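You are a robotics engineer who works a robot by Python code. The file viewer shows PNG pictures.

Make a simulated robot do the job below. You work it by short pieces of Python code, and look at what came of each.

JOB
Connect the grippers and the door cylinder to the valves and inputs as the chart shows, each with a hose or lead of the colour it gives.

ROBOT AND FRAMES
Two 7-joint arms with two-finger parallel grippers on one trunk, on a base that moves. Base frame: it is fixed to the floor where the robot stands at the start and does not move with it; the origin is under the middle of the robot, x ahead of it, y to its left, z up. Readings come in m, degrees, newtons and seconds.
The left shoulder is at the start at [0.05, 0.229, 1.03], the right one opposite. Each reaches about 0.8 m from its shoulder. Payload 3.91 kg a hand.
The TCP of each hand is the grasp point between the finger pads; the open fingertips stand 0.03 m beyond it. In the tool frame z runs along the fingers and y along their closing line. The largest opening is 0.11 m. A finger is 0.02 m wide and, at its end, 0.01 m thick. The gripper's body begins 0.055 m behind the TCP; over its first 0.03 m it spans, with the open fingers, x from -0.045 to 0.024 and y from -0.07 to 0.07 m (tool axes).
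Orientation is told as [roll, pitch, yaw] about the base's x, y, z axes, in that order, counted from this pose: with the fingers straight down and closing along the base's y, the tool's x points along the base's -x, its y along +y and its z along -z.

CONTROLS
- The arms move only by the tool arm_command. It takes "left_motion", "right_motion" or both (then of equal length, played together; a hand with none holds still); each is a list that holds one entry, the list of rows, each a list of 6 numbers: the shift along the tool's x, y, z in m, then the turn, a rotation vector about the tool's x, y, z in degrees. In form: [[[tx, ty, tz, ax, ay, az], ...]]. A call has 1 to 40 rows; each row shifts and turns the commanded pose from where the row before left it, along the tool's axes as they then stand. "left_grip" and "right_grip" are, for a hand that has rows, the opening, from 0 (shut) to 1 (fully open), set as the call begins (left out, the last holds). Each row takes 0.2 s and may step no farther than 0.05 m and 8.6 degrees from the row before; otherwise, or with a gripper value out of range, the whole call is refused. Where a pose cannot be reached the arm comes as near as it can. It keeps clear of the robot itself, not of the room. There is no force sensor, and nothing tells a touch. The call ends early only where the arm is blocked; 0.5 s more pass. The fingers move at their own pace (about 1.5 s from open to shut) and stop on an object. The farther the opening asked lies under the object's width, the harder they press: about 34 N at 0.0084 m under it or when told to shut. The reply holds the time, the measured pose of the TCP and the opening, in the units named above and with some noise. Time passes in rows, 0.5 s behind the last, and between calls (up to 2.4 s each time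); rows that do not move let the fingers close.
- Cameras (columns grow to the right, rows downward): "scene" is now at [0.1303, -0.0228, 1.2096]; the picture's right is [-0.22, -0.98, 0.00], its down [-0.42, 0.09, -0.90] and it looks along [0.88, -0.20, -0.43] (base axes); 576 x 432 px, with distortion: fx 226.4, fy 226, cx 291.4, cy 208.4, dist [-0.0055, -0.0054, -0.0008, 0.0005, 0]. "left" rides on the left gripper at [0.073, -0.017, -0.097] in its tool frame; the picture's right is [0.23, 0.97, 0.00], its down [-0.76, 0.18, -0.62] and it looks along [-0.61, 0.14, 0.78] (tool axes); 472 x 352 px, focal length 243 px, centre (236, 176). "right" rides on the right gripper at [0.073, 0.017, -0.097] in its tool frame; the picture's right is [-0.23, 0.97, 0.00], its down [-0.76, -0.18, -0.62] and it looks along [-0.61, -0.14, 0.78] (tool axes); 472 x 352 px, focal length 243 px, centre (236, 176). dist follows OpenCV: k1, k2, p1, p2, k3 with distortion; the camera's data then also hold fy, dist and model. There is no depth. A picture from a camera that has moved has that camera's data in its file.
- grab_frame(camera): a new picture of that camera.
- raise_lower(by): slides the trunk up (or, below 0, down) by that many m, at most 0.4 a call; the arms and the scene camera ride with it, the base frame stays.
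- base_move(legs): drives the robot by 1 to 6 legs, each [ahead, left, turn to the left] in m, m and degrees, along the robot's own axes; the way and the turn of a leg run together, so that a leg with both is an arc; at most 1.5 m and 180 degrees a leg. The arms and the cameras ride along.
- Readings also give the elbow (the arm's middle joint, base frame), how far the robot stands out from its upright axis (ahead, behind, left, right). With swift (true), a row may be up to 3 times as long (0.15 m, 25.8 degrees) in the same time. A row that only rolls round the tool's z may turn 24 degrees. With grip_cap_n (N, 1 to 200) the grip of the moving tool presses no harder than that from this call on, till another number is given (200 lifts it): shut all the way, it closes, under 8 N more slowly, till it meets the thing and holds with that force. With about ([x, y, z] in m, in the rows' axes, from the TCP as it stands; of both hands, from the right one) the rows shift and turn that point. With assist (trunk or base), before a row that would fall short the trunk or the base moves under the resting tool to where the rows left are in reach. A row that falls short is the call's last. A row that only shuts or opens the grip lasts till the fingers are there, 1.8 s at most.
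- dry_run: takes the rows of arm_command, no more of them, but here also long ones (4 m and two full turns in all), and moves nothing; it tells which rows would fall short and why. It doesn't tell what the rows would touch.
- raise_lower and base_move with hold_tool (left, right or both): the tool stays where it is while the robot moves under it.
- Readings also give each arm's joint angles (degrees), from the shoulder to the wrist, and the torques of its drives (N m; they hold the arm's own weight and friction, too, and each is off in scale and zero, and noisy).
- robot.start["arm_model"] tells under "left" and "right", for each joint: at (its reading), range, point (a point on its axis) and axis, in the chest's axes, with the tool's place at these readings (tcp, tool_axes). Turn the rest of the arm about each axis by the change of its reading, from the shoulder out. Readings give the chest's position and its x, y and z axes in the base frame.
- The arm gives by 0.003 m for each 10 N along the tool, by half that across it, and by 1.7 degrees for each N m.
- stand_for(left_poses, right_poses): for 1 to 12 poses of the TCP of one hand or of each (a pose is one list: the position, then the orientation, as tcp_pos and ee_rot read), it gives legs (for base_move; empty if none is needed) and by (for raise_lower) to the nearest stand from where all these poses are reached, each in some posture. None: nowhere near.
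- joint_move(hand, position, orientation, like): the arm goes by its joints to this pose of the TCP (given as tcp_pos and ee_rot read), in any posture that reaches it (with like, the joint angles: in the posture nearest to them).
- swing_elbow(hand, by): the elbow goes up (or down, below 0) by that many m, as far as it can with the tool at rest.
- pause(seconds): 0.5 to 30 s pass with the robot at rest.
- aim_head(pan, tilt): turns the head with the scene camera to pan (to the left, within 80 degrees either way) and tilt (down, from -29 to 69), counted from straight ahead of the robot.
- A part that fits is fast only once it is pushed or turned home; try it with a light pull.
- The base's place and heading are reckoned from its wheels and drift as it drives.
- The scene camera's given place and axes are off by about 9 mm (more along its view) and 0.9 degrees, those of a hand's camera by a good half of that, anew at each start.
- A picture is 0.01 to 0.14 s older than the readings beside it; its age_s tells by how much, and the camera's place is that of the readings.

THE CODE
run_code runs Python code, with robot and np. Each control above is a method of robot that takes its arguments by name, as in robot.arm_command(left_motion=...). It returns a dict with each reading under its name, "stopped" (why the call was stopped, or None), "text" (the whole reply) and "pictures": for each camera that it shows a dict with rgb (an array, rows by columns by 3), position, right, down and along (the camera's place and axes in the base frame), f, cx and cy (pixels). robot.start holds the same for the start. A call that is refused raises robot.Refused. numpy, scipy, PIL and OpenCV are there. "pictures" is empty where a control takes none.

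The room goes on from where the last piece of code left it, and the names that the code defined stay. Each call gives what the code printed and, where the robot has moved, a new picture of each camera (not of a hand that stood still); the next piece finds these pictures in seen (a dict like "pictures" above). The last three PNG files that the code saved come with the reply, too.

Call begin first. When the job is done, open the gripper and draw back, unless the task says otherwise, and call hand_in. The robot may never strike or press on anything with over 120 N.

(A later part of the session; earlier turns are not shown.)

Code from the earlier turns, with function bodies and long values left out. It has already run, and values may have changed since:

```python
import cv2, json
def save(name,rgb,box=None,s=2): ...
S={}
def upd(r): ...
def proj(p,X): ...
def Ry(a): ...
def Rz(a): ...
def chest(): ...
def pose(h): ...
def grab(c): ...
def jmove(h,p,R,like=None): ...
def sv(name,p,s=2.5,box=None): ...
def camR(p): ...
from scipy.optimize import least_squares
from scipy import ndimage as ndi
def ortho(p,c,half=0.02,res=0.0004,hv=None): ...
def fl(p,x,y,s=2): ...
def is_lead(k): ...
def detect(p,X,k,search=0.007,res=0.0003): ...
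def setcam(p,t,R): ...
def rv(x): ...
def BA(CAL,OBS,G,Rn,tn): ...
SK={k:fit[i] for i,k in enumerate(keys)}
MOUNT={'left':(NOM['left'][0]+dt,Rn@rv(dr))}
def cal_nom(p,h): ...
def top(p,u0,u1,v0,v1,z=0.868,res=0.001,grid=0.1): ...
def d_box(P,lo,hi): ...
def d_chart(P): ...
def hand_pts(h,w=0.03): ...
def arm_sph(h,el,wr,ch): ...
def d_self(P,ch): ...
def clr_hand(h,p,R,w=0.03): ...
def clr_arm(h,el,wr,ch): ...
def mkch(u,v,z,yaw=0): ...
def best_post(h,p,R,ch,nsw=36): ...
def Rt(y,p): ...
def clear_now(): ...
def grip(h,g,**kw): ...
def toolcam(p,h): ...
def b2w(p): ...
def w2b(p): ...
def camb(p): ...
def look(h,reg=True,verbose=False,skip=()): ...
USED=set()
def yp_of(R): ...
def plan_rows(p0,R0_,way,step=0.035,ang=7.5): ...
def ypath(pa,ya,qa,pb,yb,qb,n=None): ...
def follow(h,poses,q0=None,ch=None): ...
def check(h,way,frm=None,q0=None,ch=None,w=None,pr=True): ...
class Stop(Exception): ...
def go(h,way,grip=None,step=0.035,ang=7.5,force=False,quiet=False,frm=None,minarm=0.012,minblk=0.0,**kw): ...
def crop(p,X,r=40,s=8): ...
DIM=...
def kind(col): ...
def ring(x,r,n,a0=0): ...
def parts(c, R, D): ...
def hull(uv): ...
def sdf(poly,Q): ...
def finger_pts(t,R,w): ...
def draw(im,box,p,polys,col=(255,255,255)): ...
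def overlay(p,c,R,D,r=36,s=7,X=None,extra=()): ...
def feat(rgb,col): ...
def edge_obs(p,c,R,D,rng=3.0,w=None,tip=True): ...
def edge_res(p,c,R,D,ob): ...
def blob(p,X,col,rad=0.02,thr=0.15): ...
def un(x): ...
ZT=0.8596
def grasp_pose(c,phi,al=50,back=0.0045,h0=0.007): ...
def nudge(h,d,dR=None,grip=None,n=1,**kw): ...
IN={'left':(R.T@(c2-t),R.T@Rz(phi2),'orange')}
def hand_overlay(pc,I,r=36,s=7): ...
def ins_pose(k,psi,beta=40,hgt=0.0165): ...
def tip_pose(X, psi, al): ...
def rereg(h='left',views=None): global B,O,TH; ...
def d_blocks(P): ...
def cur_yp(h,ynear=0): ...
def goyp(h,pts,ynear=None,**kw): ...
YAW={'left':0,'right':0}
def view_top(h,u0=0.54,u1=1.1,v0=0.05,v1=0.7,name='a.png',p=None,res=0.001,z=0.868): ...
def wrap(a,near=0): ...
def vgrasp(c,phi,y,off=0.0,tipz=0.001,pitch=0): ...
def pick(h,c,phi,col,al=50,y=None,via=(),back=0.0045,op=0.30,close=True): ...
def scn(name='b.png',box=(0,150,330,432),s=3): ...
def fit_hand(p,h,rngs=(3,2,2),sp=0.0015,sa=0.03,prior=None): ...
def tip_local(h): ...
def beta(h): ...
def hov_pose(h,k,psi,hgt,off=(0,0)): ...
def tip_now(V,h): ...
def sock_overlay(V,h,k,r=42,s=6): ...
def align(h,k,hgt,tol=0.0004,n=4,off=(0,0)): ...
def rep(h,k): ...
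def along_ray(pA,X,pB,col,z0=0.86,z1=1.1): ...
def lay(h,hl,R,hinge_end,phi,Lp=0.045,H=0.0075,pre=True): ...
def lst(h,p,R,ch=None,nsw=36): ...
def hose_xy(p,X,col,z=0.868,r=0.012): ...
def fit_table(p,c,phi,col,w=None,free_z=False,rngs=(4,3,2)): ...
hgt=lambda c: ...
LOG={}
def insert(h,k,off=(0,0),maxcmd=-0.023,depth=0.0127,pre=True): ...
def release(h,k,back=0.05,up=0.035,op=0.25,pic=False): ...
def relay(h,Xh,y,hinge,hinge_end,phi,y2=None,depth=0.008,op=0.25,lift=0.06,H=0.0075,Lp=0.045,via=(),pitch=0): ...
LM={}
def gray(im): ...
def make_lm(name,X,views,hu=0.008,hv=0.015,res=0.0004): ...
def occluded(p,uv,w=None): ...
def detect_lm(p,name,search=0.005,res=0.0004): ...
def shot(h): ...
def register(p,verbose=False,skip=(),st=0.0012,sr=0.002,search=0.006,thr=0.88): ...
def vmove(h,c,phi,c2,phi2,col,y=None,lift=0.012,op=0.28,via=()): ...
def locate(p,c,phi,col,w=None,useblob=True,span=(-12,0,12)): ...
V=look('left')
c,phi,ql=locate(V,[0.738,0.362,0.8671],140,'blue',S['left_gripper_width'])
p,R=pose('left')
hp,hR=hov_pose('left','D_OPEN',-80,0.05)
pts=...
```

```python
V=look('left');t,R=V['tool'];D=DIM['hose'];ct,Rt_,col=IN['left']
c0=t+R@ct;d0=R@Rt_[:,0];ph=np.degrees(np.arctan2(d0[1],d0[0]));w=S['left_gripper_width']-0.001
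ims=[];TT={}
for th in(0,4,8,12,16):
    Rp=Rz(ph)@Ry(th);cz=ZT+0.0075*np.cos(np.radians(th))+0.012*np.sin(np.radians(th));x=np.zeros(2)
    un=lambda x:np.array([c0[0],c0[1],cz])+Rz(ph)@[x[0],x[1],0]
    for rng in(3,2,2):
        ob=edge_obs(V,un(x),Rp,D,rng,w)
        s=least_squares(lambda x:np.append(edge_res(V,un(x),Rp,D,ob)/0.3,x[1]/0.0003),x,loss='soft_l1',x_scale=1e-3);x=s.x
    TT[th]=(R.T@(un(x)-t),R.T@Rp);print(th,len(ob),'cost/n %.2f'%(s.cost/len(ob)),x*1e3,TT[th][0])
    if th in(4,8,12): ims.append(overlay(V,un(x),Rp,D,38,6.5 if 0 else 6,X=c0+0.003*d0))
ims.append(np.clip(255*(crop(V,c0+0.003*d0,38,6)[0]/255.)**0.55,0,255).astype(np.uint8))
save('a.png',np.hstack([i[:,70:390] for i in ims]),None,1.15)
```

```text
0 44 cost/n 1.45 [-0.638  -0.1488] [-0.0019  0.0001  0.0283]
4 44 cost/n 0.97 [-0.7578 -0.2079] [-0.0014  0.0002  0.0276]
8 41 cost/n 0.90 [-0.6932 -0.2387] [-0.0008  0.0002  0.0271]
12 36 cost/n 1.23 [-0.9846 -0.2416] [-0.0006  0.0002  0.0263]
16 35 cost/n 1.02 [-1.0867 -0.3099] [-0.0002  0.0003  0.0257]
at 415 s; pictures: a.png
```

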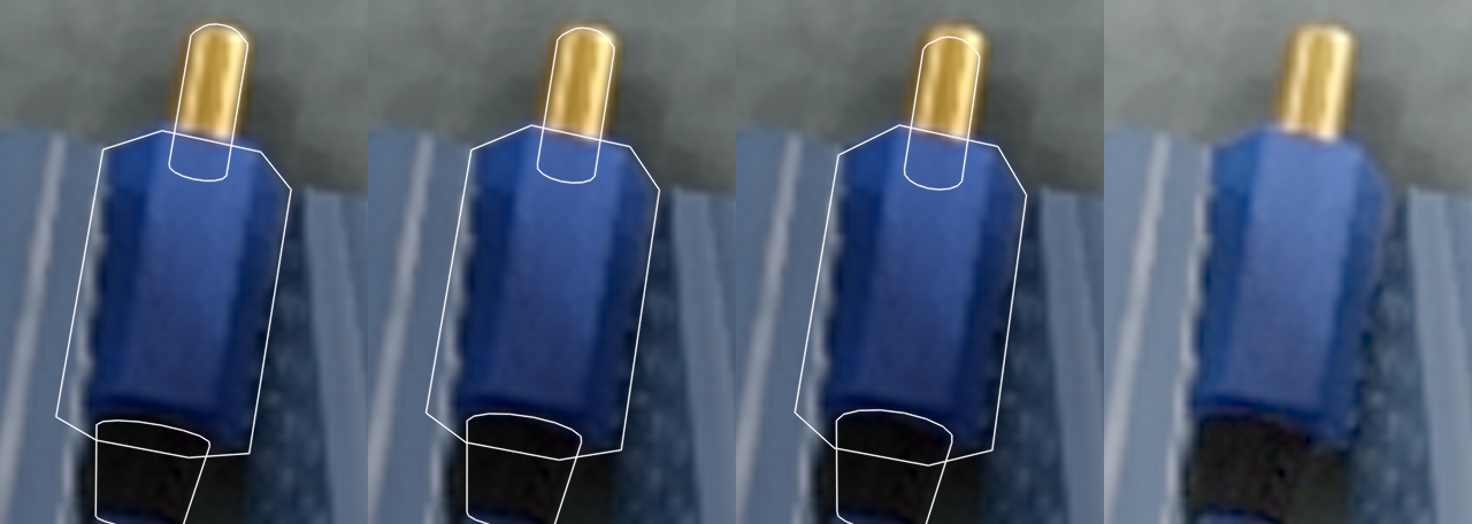

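```python
def set_in(h,ct,be,col):
    b=np.radians(be);d=np.array([np.sin(b),0,np.cos(b)]);ey=np.array([0,-1.,0]);IN[h]=(np.array([ct[0],0,ct[2]]),np.stack([d,ey,np.cross(d,ey)],1),col)
set_in('left',[-0.0009,0,0.0272],41,'blue')
p,R=pose('left');hp,hR=hov_pose('left','D_OPEN',-80,0.04)
pts=[(p+[0,0,0.06],-37,42),([0.79,0.29,1.08],-45,0),([0.86,0.13,1.12],-70,-32),([0.885,-0.02,1.08],-80,-41),(hp,-80,-41)]
goyp('left',pts[:3],step=0.02,ang=5);s1=grab('scene')
goyp('left',pts[3:],step=0.015,ang=5)
V=look('left',verbose=True);I,pc=fit_hand(V,'left');clear_now()
save('a.png',np.hstack([cv2.resize(s1['rgb'][150:330,280:500],(616,504),interpolation=cv2.INTER_CUBIC),hand_overlay(pc,IN['left'])]),None,1)
```

```text
left at [0.858 0.132 1.118] err [-1.8  2.2 -2. ] deg 0.5 w 0.0145 q [ 88  39 -89 112  86 -58   3] clr h 57 36 a 93
left at [ 0.901 -0.082  1.   ] err [-0.4 -0.6  2.2] deg 0.4 w 0.0145 q [ 72   0 -91  68  83 -42 -15] clr h 41 73 a 77
reg D_OPEN:0.04 D_HOME:0.08 D_END:0.16 LD_OPEN:0.19 LD_HOME:0.13 LD_END:0.12 LD_SHUT:0.22 dt mm [ 1.5 -0.1 -0.6] dr [-0.04  0.01 -0.05]
in hand: tip shift mm [ 0.5 -0.2 -1.1] tilt 1.3 n 43 med 0.41
left: hand-chart 60 hand-blocks 76 arm 77 self 39 el [0.76 0.31 1.19] | right: hand-chart 188 hand-blocks 438 arm 201 self 158 el [ 0.59 -0.34  1.48] |
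at 426 s; pictures: scene, left, a.png
```

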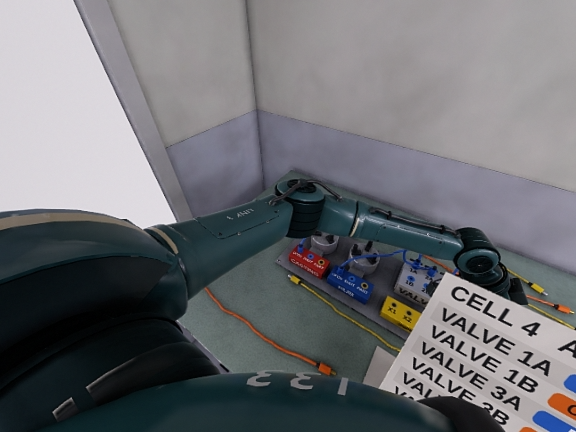

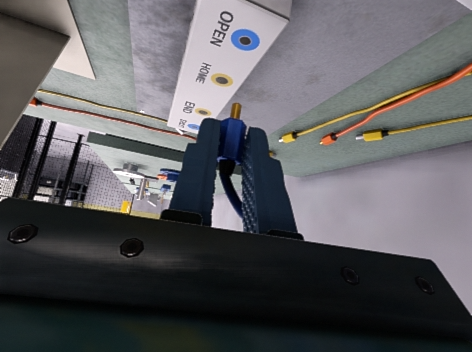

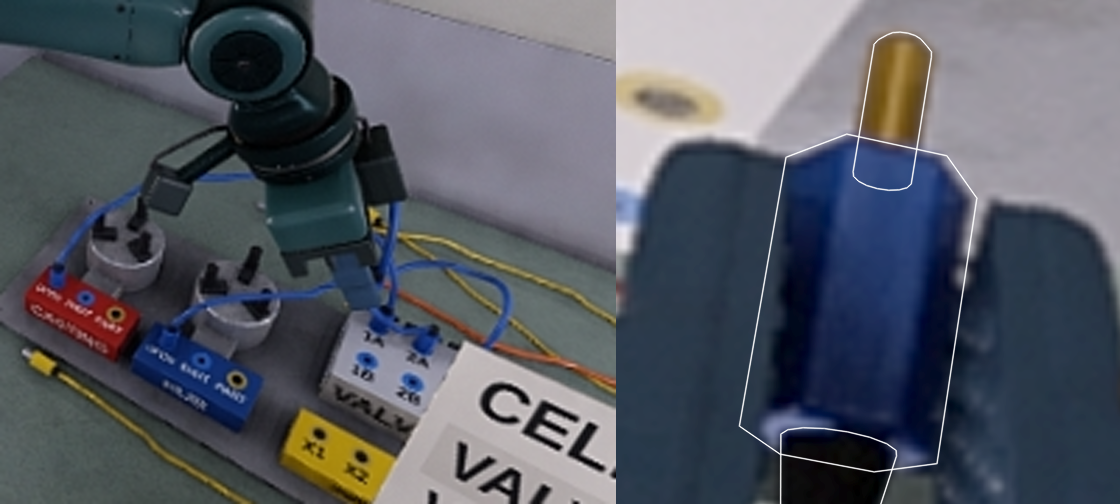

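```python
insert('left','D_OPEN')
PRx=grab('right');save('b.png',PRx['rgb'][::-1,::-1],(60,170,400,352),3)
```

```text
align D_OPEN nreg 7 True e mm [ -1.6   0.8 -26.4] tilt 0.3
 align D_OPEN nreg 3 True e mm [ 0.  -0.5  0.9] tilt 0.3
 align D_OPEN nreg 3 True e mm [ -0.2  -0.6 -10.1] tilt 0.3
 align D_OPEN nreg 2 True e mm [ 0.5  0.3 -0.6] tilt 0.3
 align D_OPEN nreg 2 True e mm [-0.   1.1  0.3] tilt 0.3
 align D_OPEN nreg 2 True e mm [-0.5  0.2  0.4] tilt 0.3
 align D_OPEN nreg 2 True e mm [ 0.2 -1.5 -0.9] tilt 0.3
Traceback (most recent call last):
  File "code86", line 2, in <module>
    insert('left','D_OPEN')
    ~~~~~~^^^^^^^^^^^^^^^^^
  File "code59", line 13, in insert
    if V['nreg']<1 or np.linalg.norm(e[:2]-off)>0.0009: raise Stop('not aligned')
                                                        ^^^^^^^^^^^^^^^^^^^^^^^^^
Stop: not aligned
at 439 s; pictures: scene, left, a.png
```

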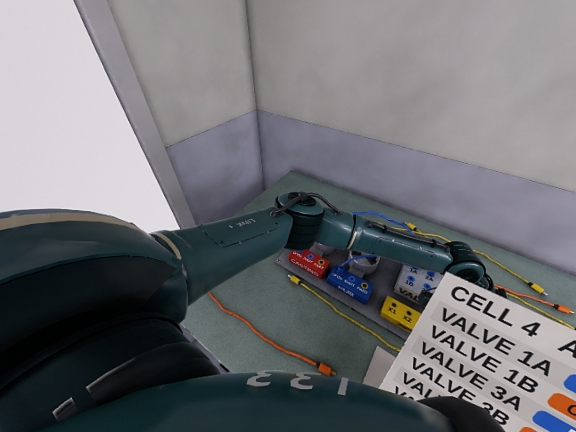

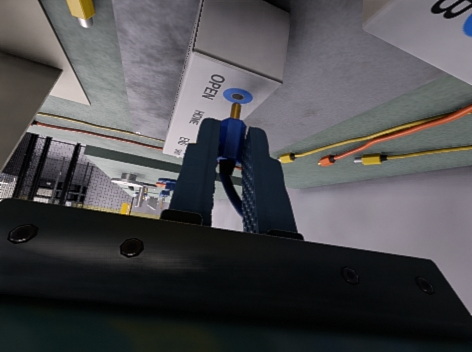

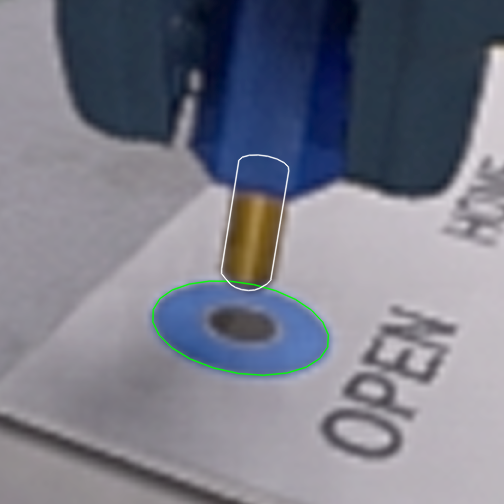

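```python
def align(h,k,hgt,tol=0.0005,n=4,off=(0,0)):
    for i in range(n):
        V=look(h);T,d=tip_now(V,h);e=SK[k]+[off[0],off[1],hgt]-T
        tilt=np.cross(d,[0,0,-1.]);print(' al',V['nreg'],np.round(e*1e3,1),end=';')
        if np.linalg.norm(e[:2])<tol+0.00012*i and abs(e[2])<0.0015 and np.linalg.norm(tilt)<0.02: break
        if i==n-1: break
        dR=rv(tilt) if np.linalg.norm(tilt)>0.012 else np.eye(3);t=V['tool'][0]
        g=np.where(np.abs(e)>0.003,1,0.6)
        nudge(h,g*e+(T-t)-dR@(T-t),dR,n=2 if np.linalg.norm(e)>0.01 else 1)
    print();return V
insert('left','D_OPEN',pre=False)
```

```text
al 2 [ 0.2 -1.5 -0.9]; al 2 [ 0.2 -1.4 -0.9]; al 2 [-0.3  0.1  0.4];
  cmd -4.0 tip [ 1.5  0.2 -1.4] nreg 0 tq 12.84 [-0.2, 0.62]
Traceback (most recent call last):
  File "code87", line 12, in <module>
    insert('left','D_OPEN',pre=False)
    ~~~~~~^^^^^^^^^^^^^^^^^^^^^^^^^^^
  File "code59", line 16, in insert
    ims.append(sock_overlay(V,h,k));nudge(h,[0,0,0.008]);raise Stop('did not enter; lifted')
                                                         ^^^^^^^^^^^^^^^^^^^^^^^^^^^^^^^^^^^
Stop: did not enter; lifted
at 449 s; pictures: scene, a.png
```

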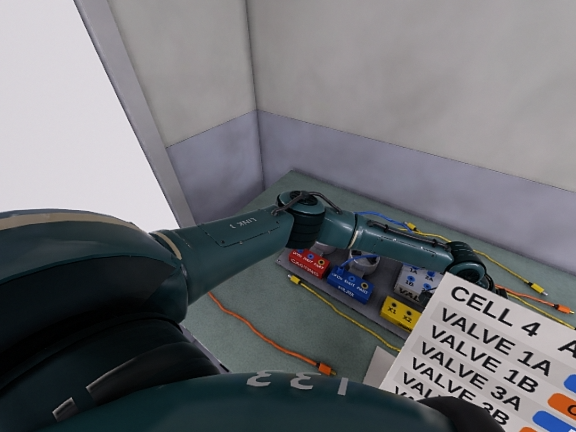

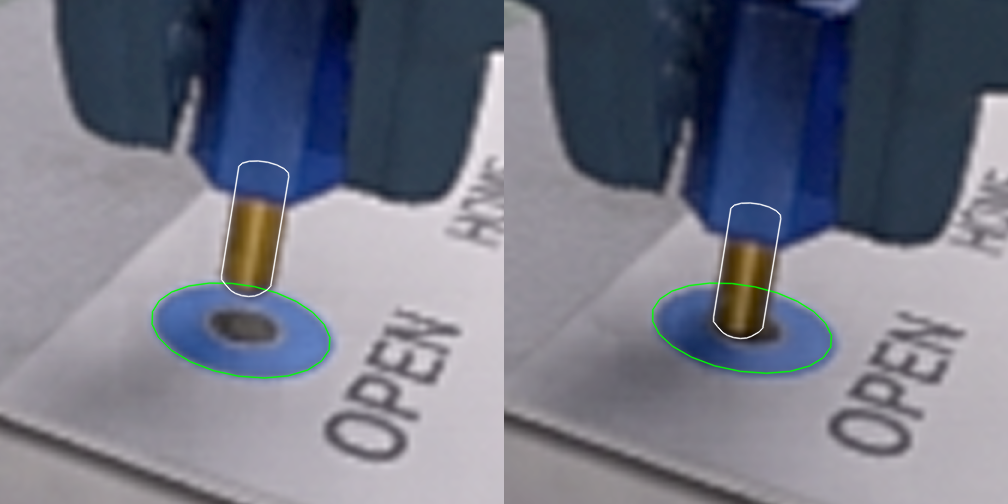

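```python
V=look('left',verbose=True)
def refresh_lm(V,name,hu=0.007,hv=0.013):
    X=LM[name][0];LM[name]=(X,gray(ortho(V,X,hu,0.0004,hv)[0]),0)
if V['nreg']>=2: refresh_lm(V,'LD_OPEN')
def touch(h,k,off):
    V=align(h,k,0.004,off=off,n=3,tol=0.001);z=(tip_now(V,h)[0]-SK[k])[2];out=[]
    for c in(0.0005,-0.0015,-0.003):
        nudge(h,[0,0,c-z]);z=c;V=look(h,verbose=True);e=tip_now(V,h)[0]-SK[k];print('cmd',c*1e3,np.round(e*1e3,2),V['nreg']);out.append((V,e))
    nudge(h,[0,0,0.007]);return out
out=touch('left','D_OPEN',(0.008,-0.004))
save('a.png',np.hstack([sock_overlay(V,'left','D_OPEN') for V,e in out]),None,1)
```

```text
reg D_OPEN:0.07 LD_OPEN:0.26 dt mm [ 1.3  0.2 -0.1] dr [-0.01  0.   -0.01]
 al 2 [ 7.4 -4.2 -0.2]; al 3 [0.1 0.3 0.1];
reg LD_OPEN:0.06 LD_HOME:0.17 dt mm [1.2 0.1 0.2] dr [-0.02 -0.01 -0.01]
cmd 0.5 [ 7.93 -4.01  0.94] 2
reg LD_OPEN:0.08 LD_HOME:0.24 dt mm [1.8 0.2 0.3] dr [-0.02 -0.01 -0.01]
cmd -1.5 [ 8.08 -4.3  -0.36] 2
reg LD_OPEN:0.07 LD_HOME:0.20 dt mm [1.6 0.2 0.2] dr [-0.02 -0.01 -0.01]
cmd -3.0 [ 8.1  -4.33 -0.38] 2
at 459 s; pictures: scene, left, a.png
```

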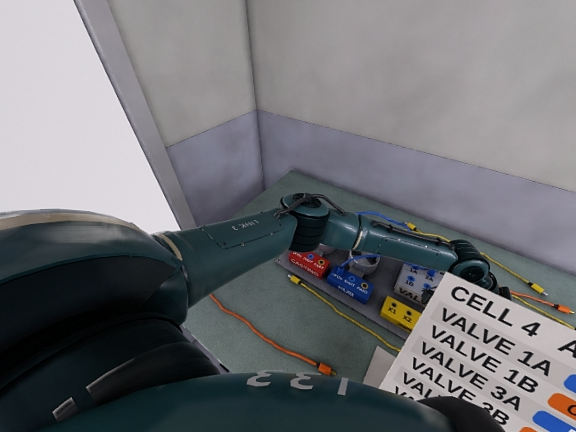

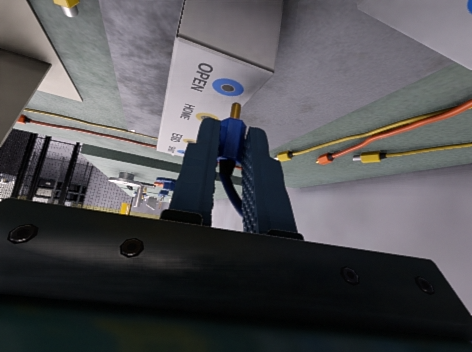

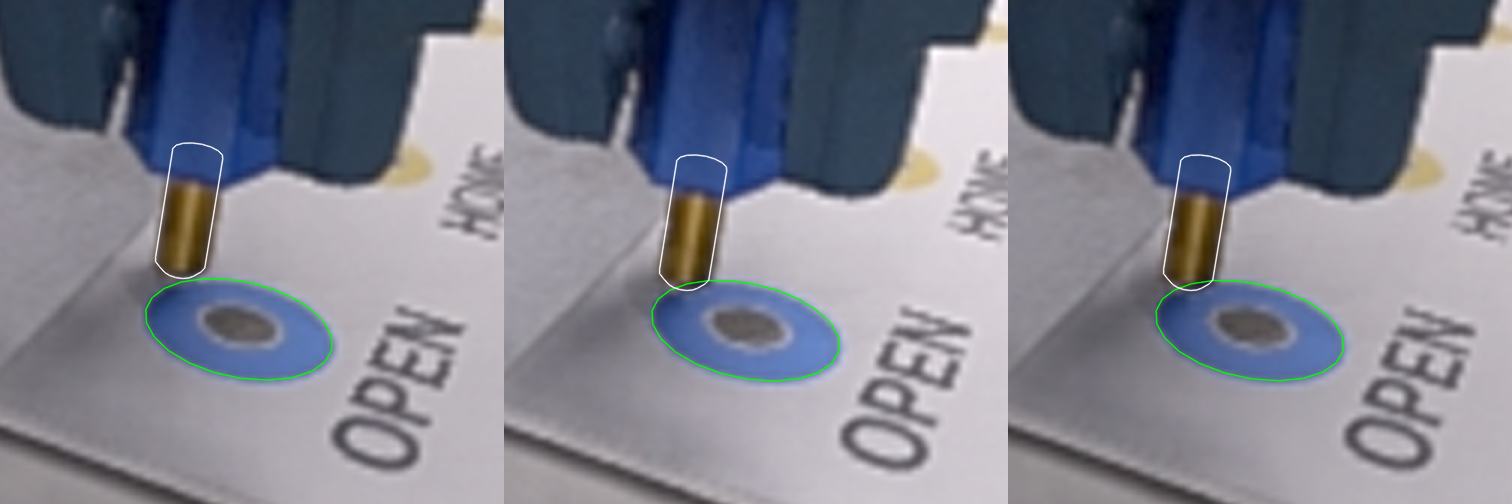

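```python
def detect_ring(p,k,res=0.0002):
    X=SK[k];d=p['position']-X
    if d[2]/np.linalg.norm(d)<0.25 or np.linalg.norm(d)>0.25: return None
    a0=np.arctan2(d[1],d[0]);ang=a0+np.radians(np.arange(-105,106,7));rr=np.arange(0.0062,0.0125,res)
    c=np.zeros(2);img=p['rgb'].astype(np.float32)
    for it in range(2):
        P=X+np.concatenate([c+rr[None,:,None]*np.stack([np.cos(ang),np.sin(ang)],1)[:,None,:],np.zeros((len(ang),len(rr),1))],-1)
        uv=(proj(p,P.reshape(-1,3)).reshape(len(ang),len(rr),2)-0.5).astype(np.float32)
        if uv.min()<1 or uv[...,0].max()>470: return None
        v=cv2.remap(img,uv[...,0],uv[...,1],cv2.INTER_CUBIC);v=ndi.gaussian_filter1d(v,1.5,axis=1)
        ci=np.median(v[:,4:7].reshape(-1,3),0);co=np.median(v[:,-8:-5].reshape(-1,3),0);u=co-ci
        if np.linalg.norm(u)<12: return None
        f=(v@u)/np.linalg.norm(u);g=np.gradient(f,axis=1);j=np.argmax(g[:,2:-2],1)+2;ii=np.arange(len(ang))
        den=g[ii,j-1]-2*g[ii,j]+g[ii,j+1];r=rr[j]+res*np.clip(0.5*(g[ii,j-1]-g[ii,j+1])/np.minimum(den,-1e-6),-1,1)
        Q=c+r[:,None]*np.stack([np.cos(ang),np.sin(ang)],1)
        s=least_squares(lambda x:(np.linalg.norm(Q-x[:2],axis=1)-x[2])/0.0002,[c[0],c[1],0.009],loss='cauchy',x_scale=1e-3);c=s.x[:2]
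    ok=(np.abs(s.fun)<1.5).mean();return proj(p,X+[c[0],c[1],0]),ok,c,s.x[2]
for V,e in out[1:]: print(detect_ring(V,'D_OPEN'))
V=look('left');print(detect_ring(V,'D_OPEN'),detect(V,SK['D_OPEN'],'D_OPEN'))
```

```text
(array([226.4531,  96.1189]), np.float64(1.0), array([-0.0003,  0.0002]), np.float64(0.009024151261921525))
(array([226.4568,  96.1112]), np.float64(1.0), array([-0.0002,  0.0002]), np.float64(0.009019149767954615))
(array([228.0959,  88.121 ]), np.float64(1.0), array([-0.0002,  0.0003]), np.float64(0.009040794786730423)) (array([228.2801,  88.5179]), 0.9317522048950195, array([ 0.9042, -0.1001,  0.9134]))
at 463 s; pictures: none, as the robot has not moved
```

```python
def register(p,verbose=False,skip=(),st=0.0012,sr=0.002,search=0.006,thr=0.88):
    h=p['h'];ob=[]
    for k in SK:
        if k in USED: continue
        d=SK[k]-p['position']
        if -d[2]/np.linalg.norm(d)<0.2: continue
        d=None if k in skip else detect(p,SK[k],k,search)
        if d and d[1]>thr: ob.append((k,d[0],SK[k],0.2))
        elif k in skip or k==TARGET.get(h):
            d=detect_ring(p,k)
            if d and d[1]>0.75 and abs(d[3]-0.00903)<0.0004: ob.append(('R'+k,d[0],SK[k]+[0,0,0.0002],0.3))
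    for k in LM:
        d=detect_lm(p,k,min(search,0.008))
        if d and d[1]>0.86: ob.append((k,d[0],LM[k][0],0.35))
    t,R=p['tool_read']
    def mk(x):
        t2=t+BIAS[h]+x[:3];R2=R@rv(x[3:]);q=setcam(p,t2+R2@MOUNT[h][0],R2@MOUNT[h][1]);q['tool']=(t2,R2);return q
    if not ob: return mk(np.zeros(6))
    X=np.array([o[2] for o in ob]);UV=np.array([o[1] for o in ob]);sg=np.array([o[3] for o in ob])[:,None]
    W=np.ones((len(ob),1));x=np.zeros(6)
    for it in range(4):
        x=least_squares(lambda x:np.concatenate([x[:3]/st,x[3:]/sr,(W*(proj(mk(x),X)-UV)/sg).ravel()]),x,x_scale=1e-3).x
        e=np.linalg.norm(proj(mk(x),X)-UV,axis=1);W=1/np.sqrt(1+(e[:,None]/sg/1.5)**2)
    q=mk(x);q['nreg']=int((e<0.7).sum());q['corr']=x;q['ob']=[o for o,ee in zip(ob,e) if ee<0.7]
    if verbose: print('reg',' '.join('%s:%.2f'%(o[0],ee) for o,ee in zip(ob,e)),'dt mm',np.round((x[:3]+BIAS[h])*1e3,1),'dr',np.round(np.degrees(x[3:]),2))
    if q['nreg']>=2 and st<0.002: BIAS[h]=BIAS[h]+0.3*x[:3]
    return q
BIAS={'left':np.array([0.0012,0.0002,0.0]),'right':np.zeros(3)};TARGET={}
def insert(h,k,off=(0,0),maxcmd=-0.023,depth=0.0127,pre=True,tries=((0,0),(0.001,0),(-0.001,0)),z1=-0.0018,z2=-0.0042,pics=True):
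    ims=[];TARGET[h]=k
    def rp(cmd):
        V=look(h,skip=(k,));e=tip_now(V,h)[0]-SK[k]
        print('  cmd %.1f'%(cmd*1e3),'tip',np.round(e*1e3,1),'n',V['nreg'],'tq',S[h+'_joint torques'][0]);return V,e
    try:
        if pre: align(h,k,0.015,tol=0.0015,n=2,off=off)
        y=cur_yp(h,YAW[h])[0]
        for tr in tries:
            o=np.array(off)+(Rz(y)@[tr[0],tr[1],0])[:2]
            V=align(h,k,0.003,off=o,n=5);ims=[sock_overlay(V,h,k)]
            e=tip_now(V,h)[0]-SK[k];cmd=e[2]
            if V['nreg']<1 or np.linalg.norm(e[:2]-o)>0.0012: raise Stop('not aligned')
            nudge(h,[0,0,-0.004-cmd],n=3);cmd=-0.004;V,e=rp(cmd)
            if e[2]<z1: break
            ims.append(sock_overlay(V,h,k));nudge(h,[0,0,0.007])
        else: raise Stop('did not enter; lifted')
        nudge(h,[0,0,-0.005],n=2);cmd-=0.005;V,e=rp(cmd);ims.append(sock_overlay(V,h,k))
        if e[2]>z2:
            nudge(h,[0,0,0.013]);raise Stop('stuck; lifted')
        nudge(h,[0,0,-0.008],n=3);cmd-=0.008;V,e=rp(cmd);z0=e[2]
        while cmd>maxcmd:
            nudge(h,[0,0,-0.003]);cmd-=0.003;V,e=rp(cmd)
            if e[2]<-depth+0.001 and z0-e[2]<0.0006: break
            z0=e[2]
        zs=e[2];nudge(h,[0,0,zs+0.003-cmd],n=2);cmd=zs+0.003;V,e=rp(cmd)
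        nudge(h,[0,0,-0.003]);ims.append(sock_overlay(V,h,k))
        LOG[k]=(IN[h][2],round(float(zs)*1e3,1),round(float(e[2])*1e3,1));print(k,LOG[k])
        if zs>-depth+0.0014 or e[2]-zs>0.0012: raise Stop('not seated')
    finally:
        TARGET[h]=None
        if ims: save('a.png',np.hstack(ims),None,0.7)
insert('left','D_OPEN',pre=False)
```

```text
al 3 [-7.9  4.  -1.8]; al 2 [ 0.5 -0.3 -0.6];
  cmd -4.0 tip [ 0.  -0.1  0.3] n 2 tq 10.84
 al 2 [ 0.7 -0.1 -0.1]; al 2 [ 0.7 -0.4 -0.2]; al 2 [-0.1 -0.6 -0.3];
  cmd -4.0 tip [ 0.6 -0.   0.3] n 2 tq 11.14
 al 2 [-0.2  0.5 -0.4]; al 2 [-0.2  0.2 -0.4];
  cmd -4.0 tip [0.1 0.4 0. ] n 2 tq 9.93
Traceback (most recent call last):
  File "code90", line 62, in <module>
    insert('left','D_OPEN',pre=False)
    ~~~~~~^^^^^^^^^^^^^^^^^^^^^^^^^^^
  File "code90", line 46, in insert
    else: raise Stop('did not enter; lifted')
          ^^^^^^^^^^^^^^^^^^^^^^^^^^^^^^^^^^^
Stop: did not enter; lifted
at 481 s; pictures: scene, left, a.png
```

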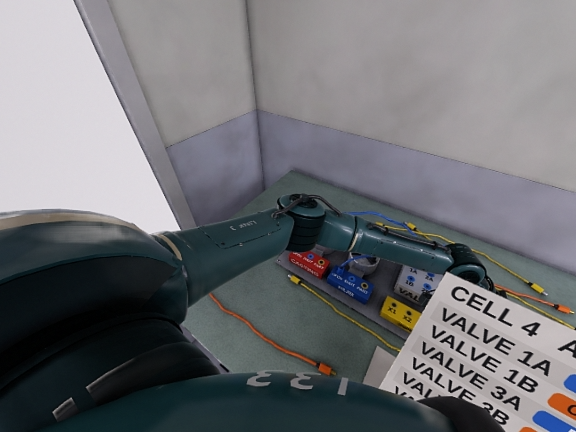

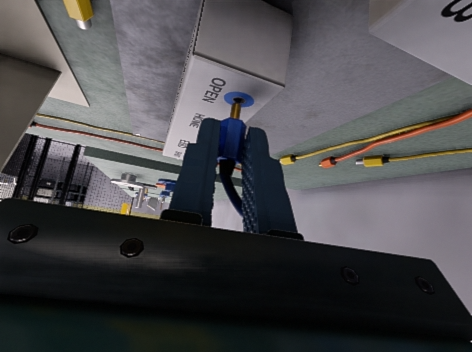

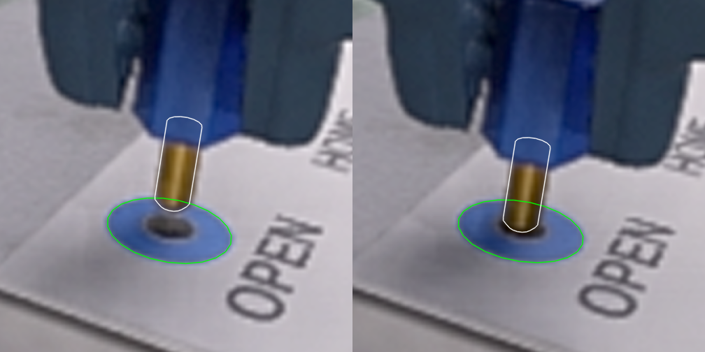

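```python
def poke(h,k,a,b=0,c=-0.003):
    TARGET[h]=k;y=cur_yp(h,YAW[h])[0];o=(Rz(y)@[a,b,0])[:2]
    V=align(h,k,0.003,off=o,n=4,tol=0.0004);z=(tip_now(V,h)[0]-SK[k])[2]
    nudge(h,[0,0,c-z],n=3);V=look(h,skip=(k,));e=Rz(-y)@(tip_now(V,h)[0]-SK[k]);print('poke',a,b,'->',np.round(e*1e3,2),V['nreg'],S[h+'_joint torques'])
    return V,e
ims=[]
for a in(-0.002,0.002):
    V,e=poke('left','D_OPEN',a);ims.append(sock_overlay(V,'left','D_OPEN',25,10))
    if e[2]<-0.0018: print('in');break
    nudge('left',[0,0,0.006])
print(S['left_joint torques'])
save('a.png',np.hstack(ims),None,1)
PRx=grab('right');save('b.png',PRx['rgb'][::-1,::-1],(60,170,400,352),3)
```

```text
al 2 [0.2 2.3 1.1]; al 2 [-0.2  1.2  0.2]; al 2 [-0.4 -0.2  0.3];
poke -0.002 0 -> [-2.35 -0.   -1.79] 2 [13.64, -1.36, 5.51, 1.39, 0.0, 0.61, -0.03]
 al 2 [ 0.1 -4.5  0. ]; al 2 [0.1 0.8 0.5]; al 2 [ 0.6 -0.7 -0.8]; al 2 [0.1 0.6 0.5];
poke 0.002 0 -> [3.06 0.53 0.51] 2 [12.33, -0.88, 3.9, 0.92, -0.09, -0.06, 0.01]
[14.87, -1.92, 5.35, 1.7, 0.07, 0.66, 0.01]
at 500 s; pictures: scene, a.png, b.png
```

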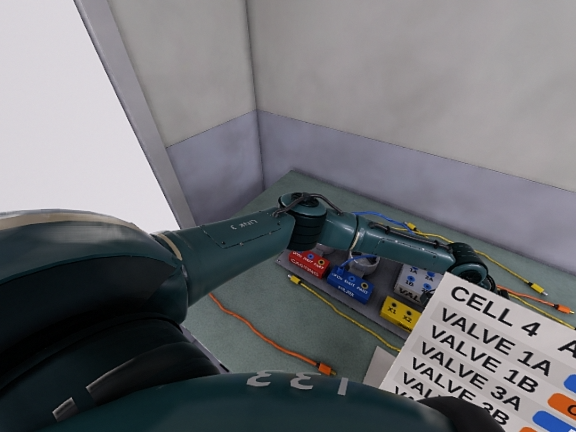

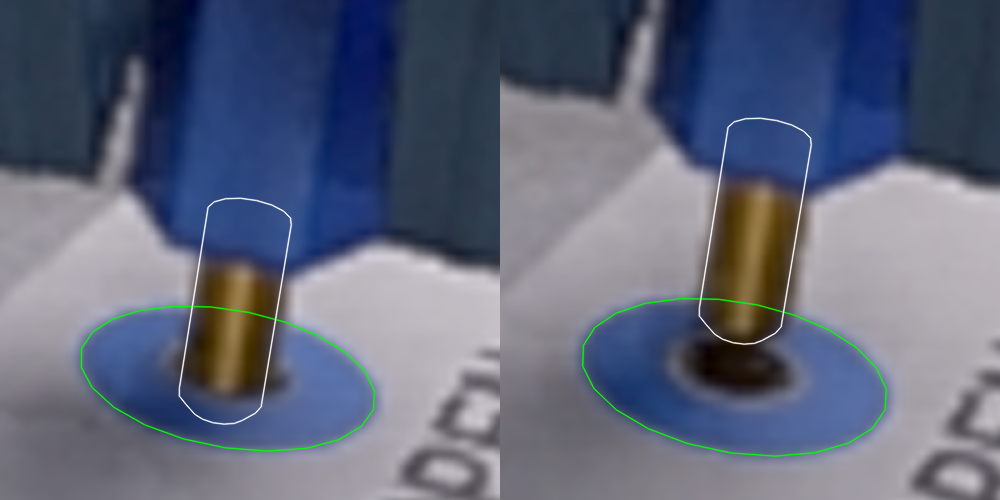

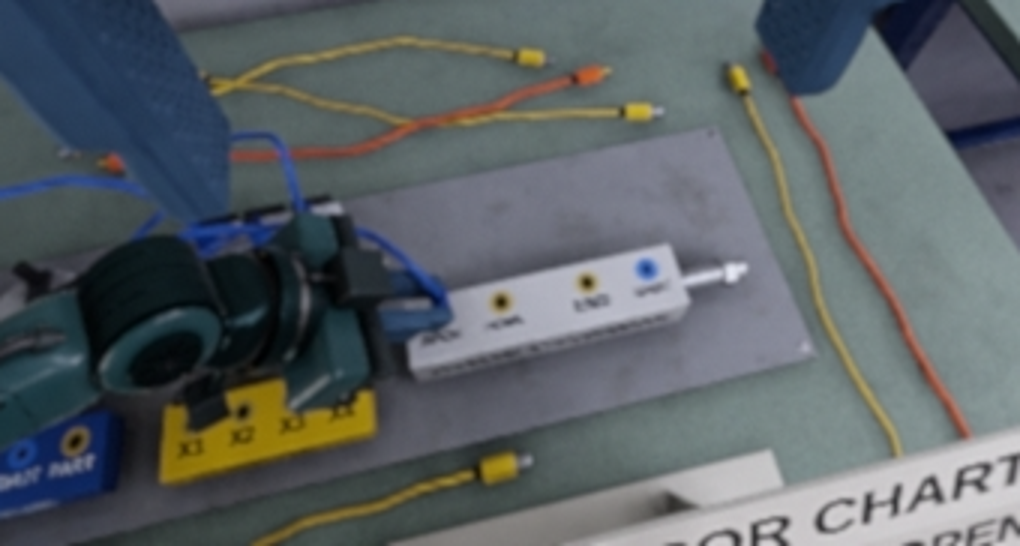

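```python
set_in('left',[-0.0022,0,0.0294],41,'blue')
insert('left','D_OPEN',pre=False)
```

```text
al 2 [-1.   5.1  0.4]; al 2 [-0.1 -1.3 -0.3]; al 2 [-0.5 -0.  -0.3];
  cmd -4.0 tip [-0.  -0.1 -3. ] n 2 tq 14.03
  cmd -9.0 tip [ 0.1 -0.1 -6.2] n 1 tq 12.92
  cmd -17.0 tip [  0.2  -0.1 -12.4] n 0 tq 10.37
  cmd -20.0 tip [  0.1  -0.3 -12.3] n 1 tq 8.42
  cmd -9.3 tip [  0.1  -0.5 -12.3] n 1 tq 16.03
D_OPEN ('blue', -12.3, -12.3)
at 511 s; pictures: scene, left, a.png
```

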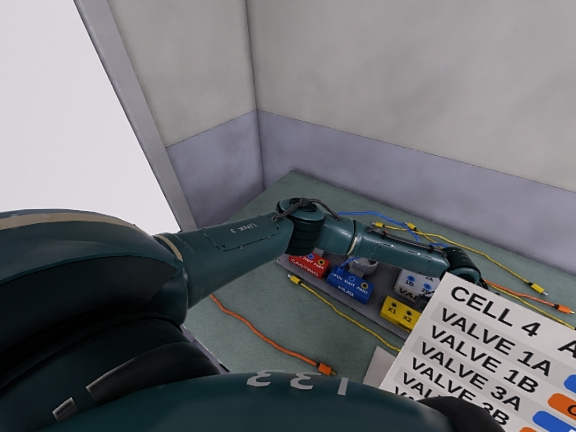

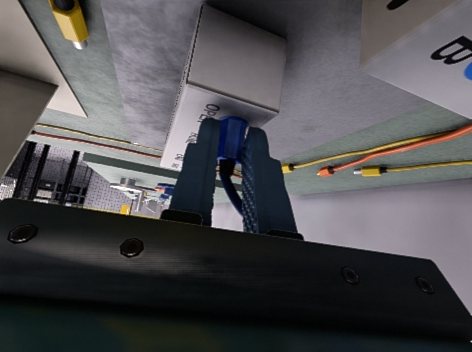

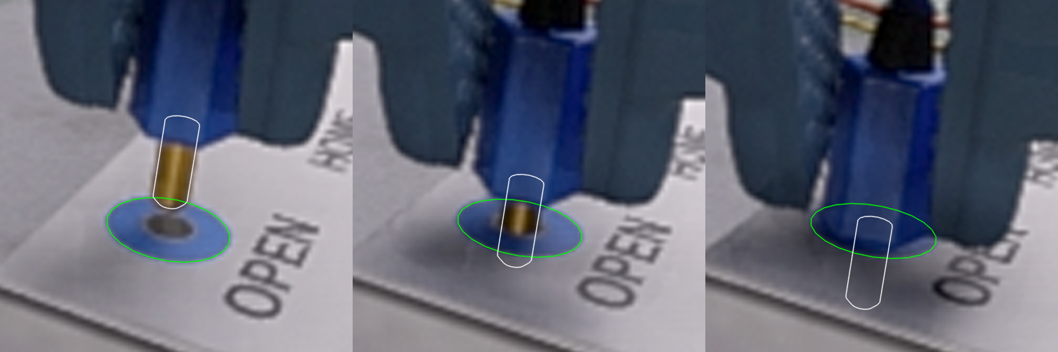

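```python
V=release('left','D_OPEN',back=0.035,up=0.06)
goyp('left',[([0.87,0.0,1.10],-80,-38)],step=0.015)
P1x=grab('right')
goyp('left',[([0.84,0.17,1.16],-60,-25),([0.78,0.36,1.12],-30,-5)],step=0.025)
P2x=grab('right');Sc=grab('scene')
save('a.png',np.vstack([P1x['rgb'][::-1,::-1][190:330,0:300],P2x['rgb'][::-1,::-1][190:330,0:300]]),None,2.5);save('b.png',Sc['rgb'],(270,180,530,350),4)
```

```text
left at [0.87  0.001 1.102] err [0.3 1.1 2. ] deg 0.1 w 0.0275 q [ 84  18 -89  95  87 -52  -4] clr h 34 106 a 76
left at [0.78  0.358 1.119] err [-0.5 -2.3 -1.2] deg 0.3 w 0.0275 q [ 99  69 -94 128  93 -87  28] clr h 33 191 a 58
at 520 s; pictures: scene, left, a.png, b.png
```

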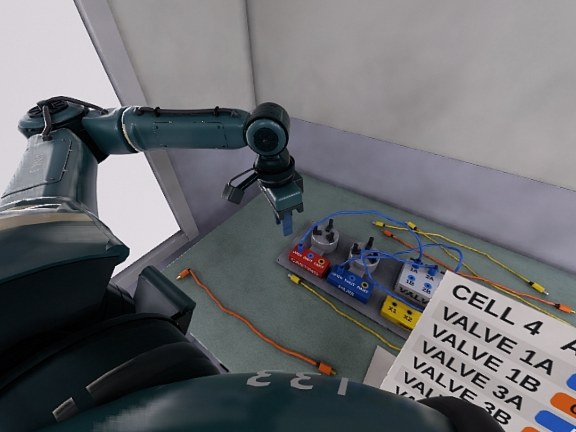

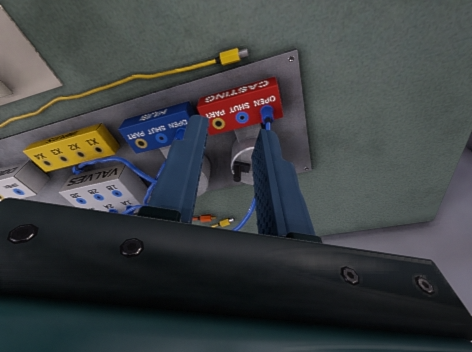

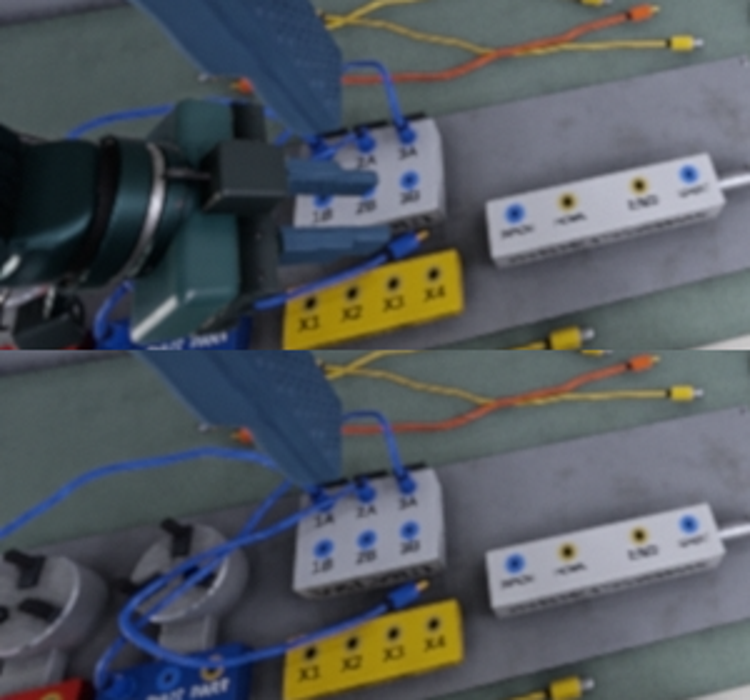

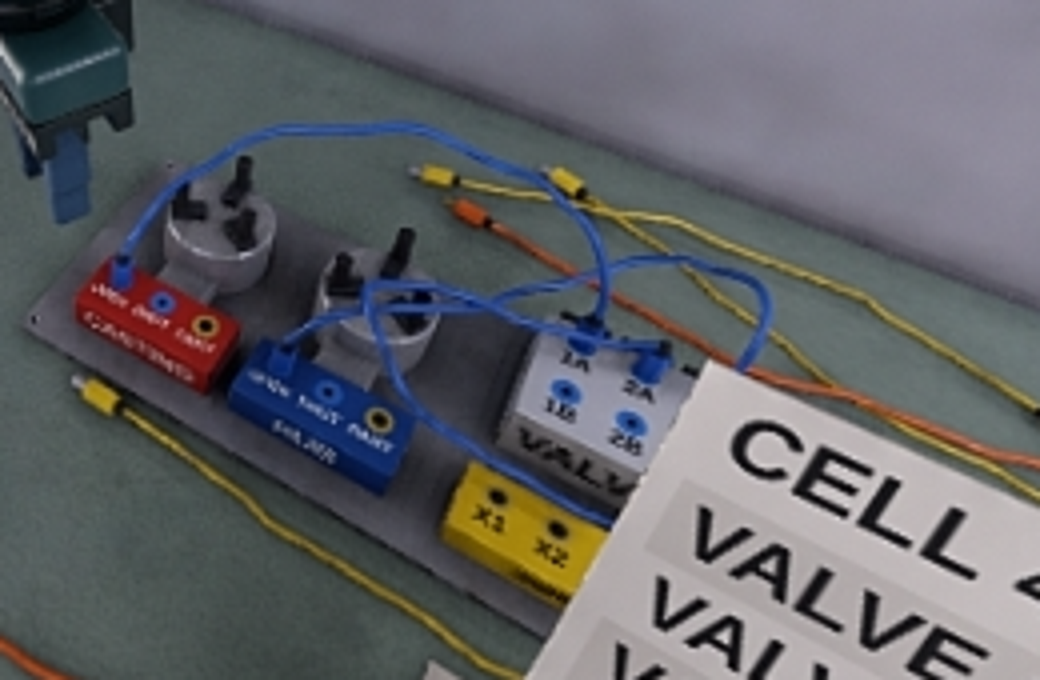

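```python
sv('a.png',V,2.2)
```

```text
at 520 s; pictures: a.png
```

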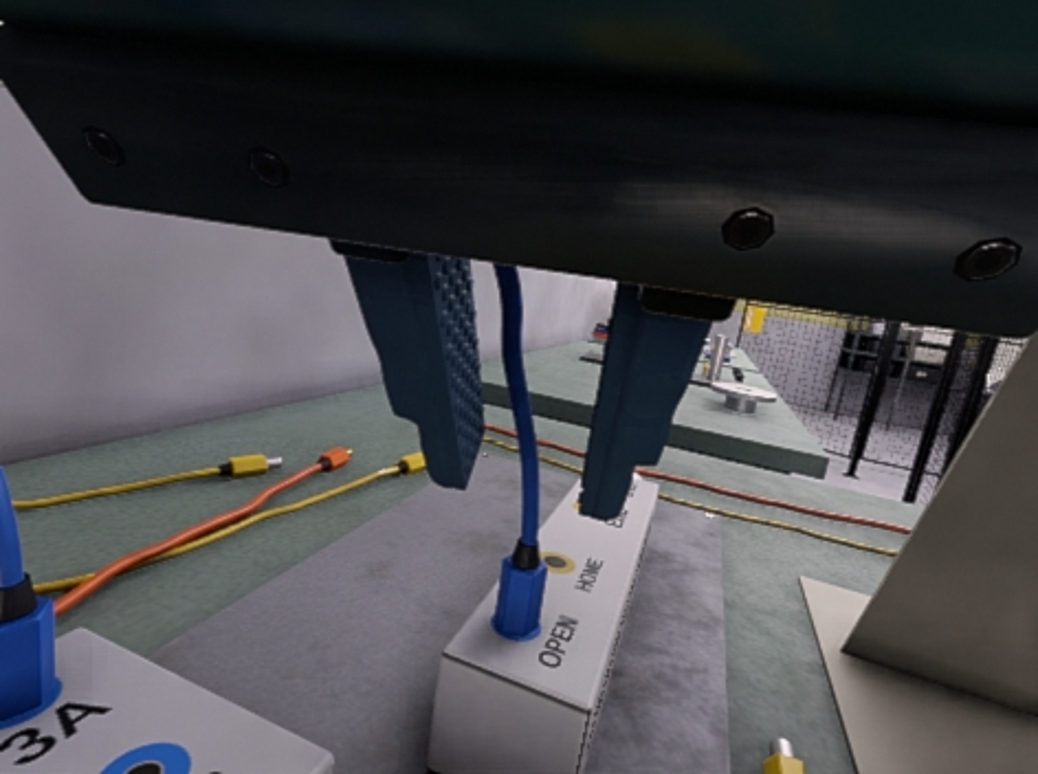

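```python
USED.discard('D_OPEN');LOG.pop('D_OPEN',None)
upd(robot.aim_head(pan=25,tilt=40))
r=upd(robot.base_move(legs=[[-0.005,0,0],[0,0,-12]]));print(r['stopped'],chest()[0],S['robot x, y, heading'])
YAW['left']=-42
goyp('left',[([0.84,0.27,1.14],-15,-8)],grip=1.0)
BIAS['left']=np.zeros(3);p=rereg();p=look('left',verbose=True);pA=p
clear_now()
goyp('left',[([0.97,0.33,1.15],-25,-10)]);pB=look('left',verbose=True)
save('a.png',np.vstack([top(pA,0.84,1.26,-0.1,0.5,res=0.0007),top(pB,0.94,1.26,-0.1,0.5,res=0.0007)]),None,1)
```

```text
stopped in leg 2: the robot was blocked (the scanner: something stands in the base's way); the commanded pose is now the measured one [0.4092 0.1007 1.2813] [0.4209, 0.0284, -16.3]
left at [0.84  0.27  1.143] err [ 0.4 -0.3  2.9] deg 0.2 w 0.1099 q [100  57 -92 120  91 -88  54] clr h 130 187 a 88
reg C_SHUT:0.02 C_PART:0.00 H_SHUT:0.07 H_PART:0.04 X1:0.14 X2:0.17 X3:0.04 X4:0.06 3B:0.02 LC_OPEN:0.19 LC_SHUT:0.02 LC_PART:0.05 LH_OPEN:0.20 LH_SHUT:0.28 LH_PART:0.28 LX1:0.01 LX2:0.10 LX3:0.11 LX4:0.11 L3B:0.14 dt mm [ 0.   0.  -0.3] dr [-0.05  0.01  0.03]
dyaw 0.00 O [-0.0006  0.0004 -0.0003] chest [0.4092 0.1007 1.2812]
reg C_SHUT:0.03 C_PART:0.00 H_SHUT:0.09 H_PART:0.05 X1:0.14 X2:0.18 X3:0.03 X4:0.07 3B:0.03 LC_OPEN:0.18 LC_SHUT:0.03 LC_PART:0.07 LH_OPEN:0.20 LH_SHUT:0.27 LH_PART:0.26 LX1:0.01 LX2:0.08 LX3:0.11 LX4:0.11 L3B:0.14 dt mm [ 0.   0.1 -0.3] dr [-0.03  0.01  0.03]
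left: hand-chart 130 hand-blocks 189 arm 120 self 174 el [0.69 0.55 1.31] | right: hand-chart 179 hand-blocks 467 arm 228 self 156 el [ 0.54 -0.35  1.48] | 
left at [0.97  0.332 1.148] err [-0.4  2.3 -1.6] deg 0.3 w 0.1099 q [ 97  52 -91  89  91 -86  18] clr h 153 182 a 119
reg 1B:0.04 2B:0.01 L2A:0.06 L1B:0.05 dt mm [ 0.3 -0.2  0.2] dr [ 0.01 -0.02 -0.01]
at 528 s; pictures: scene, right, left, a.png
```

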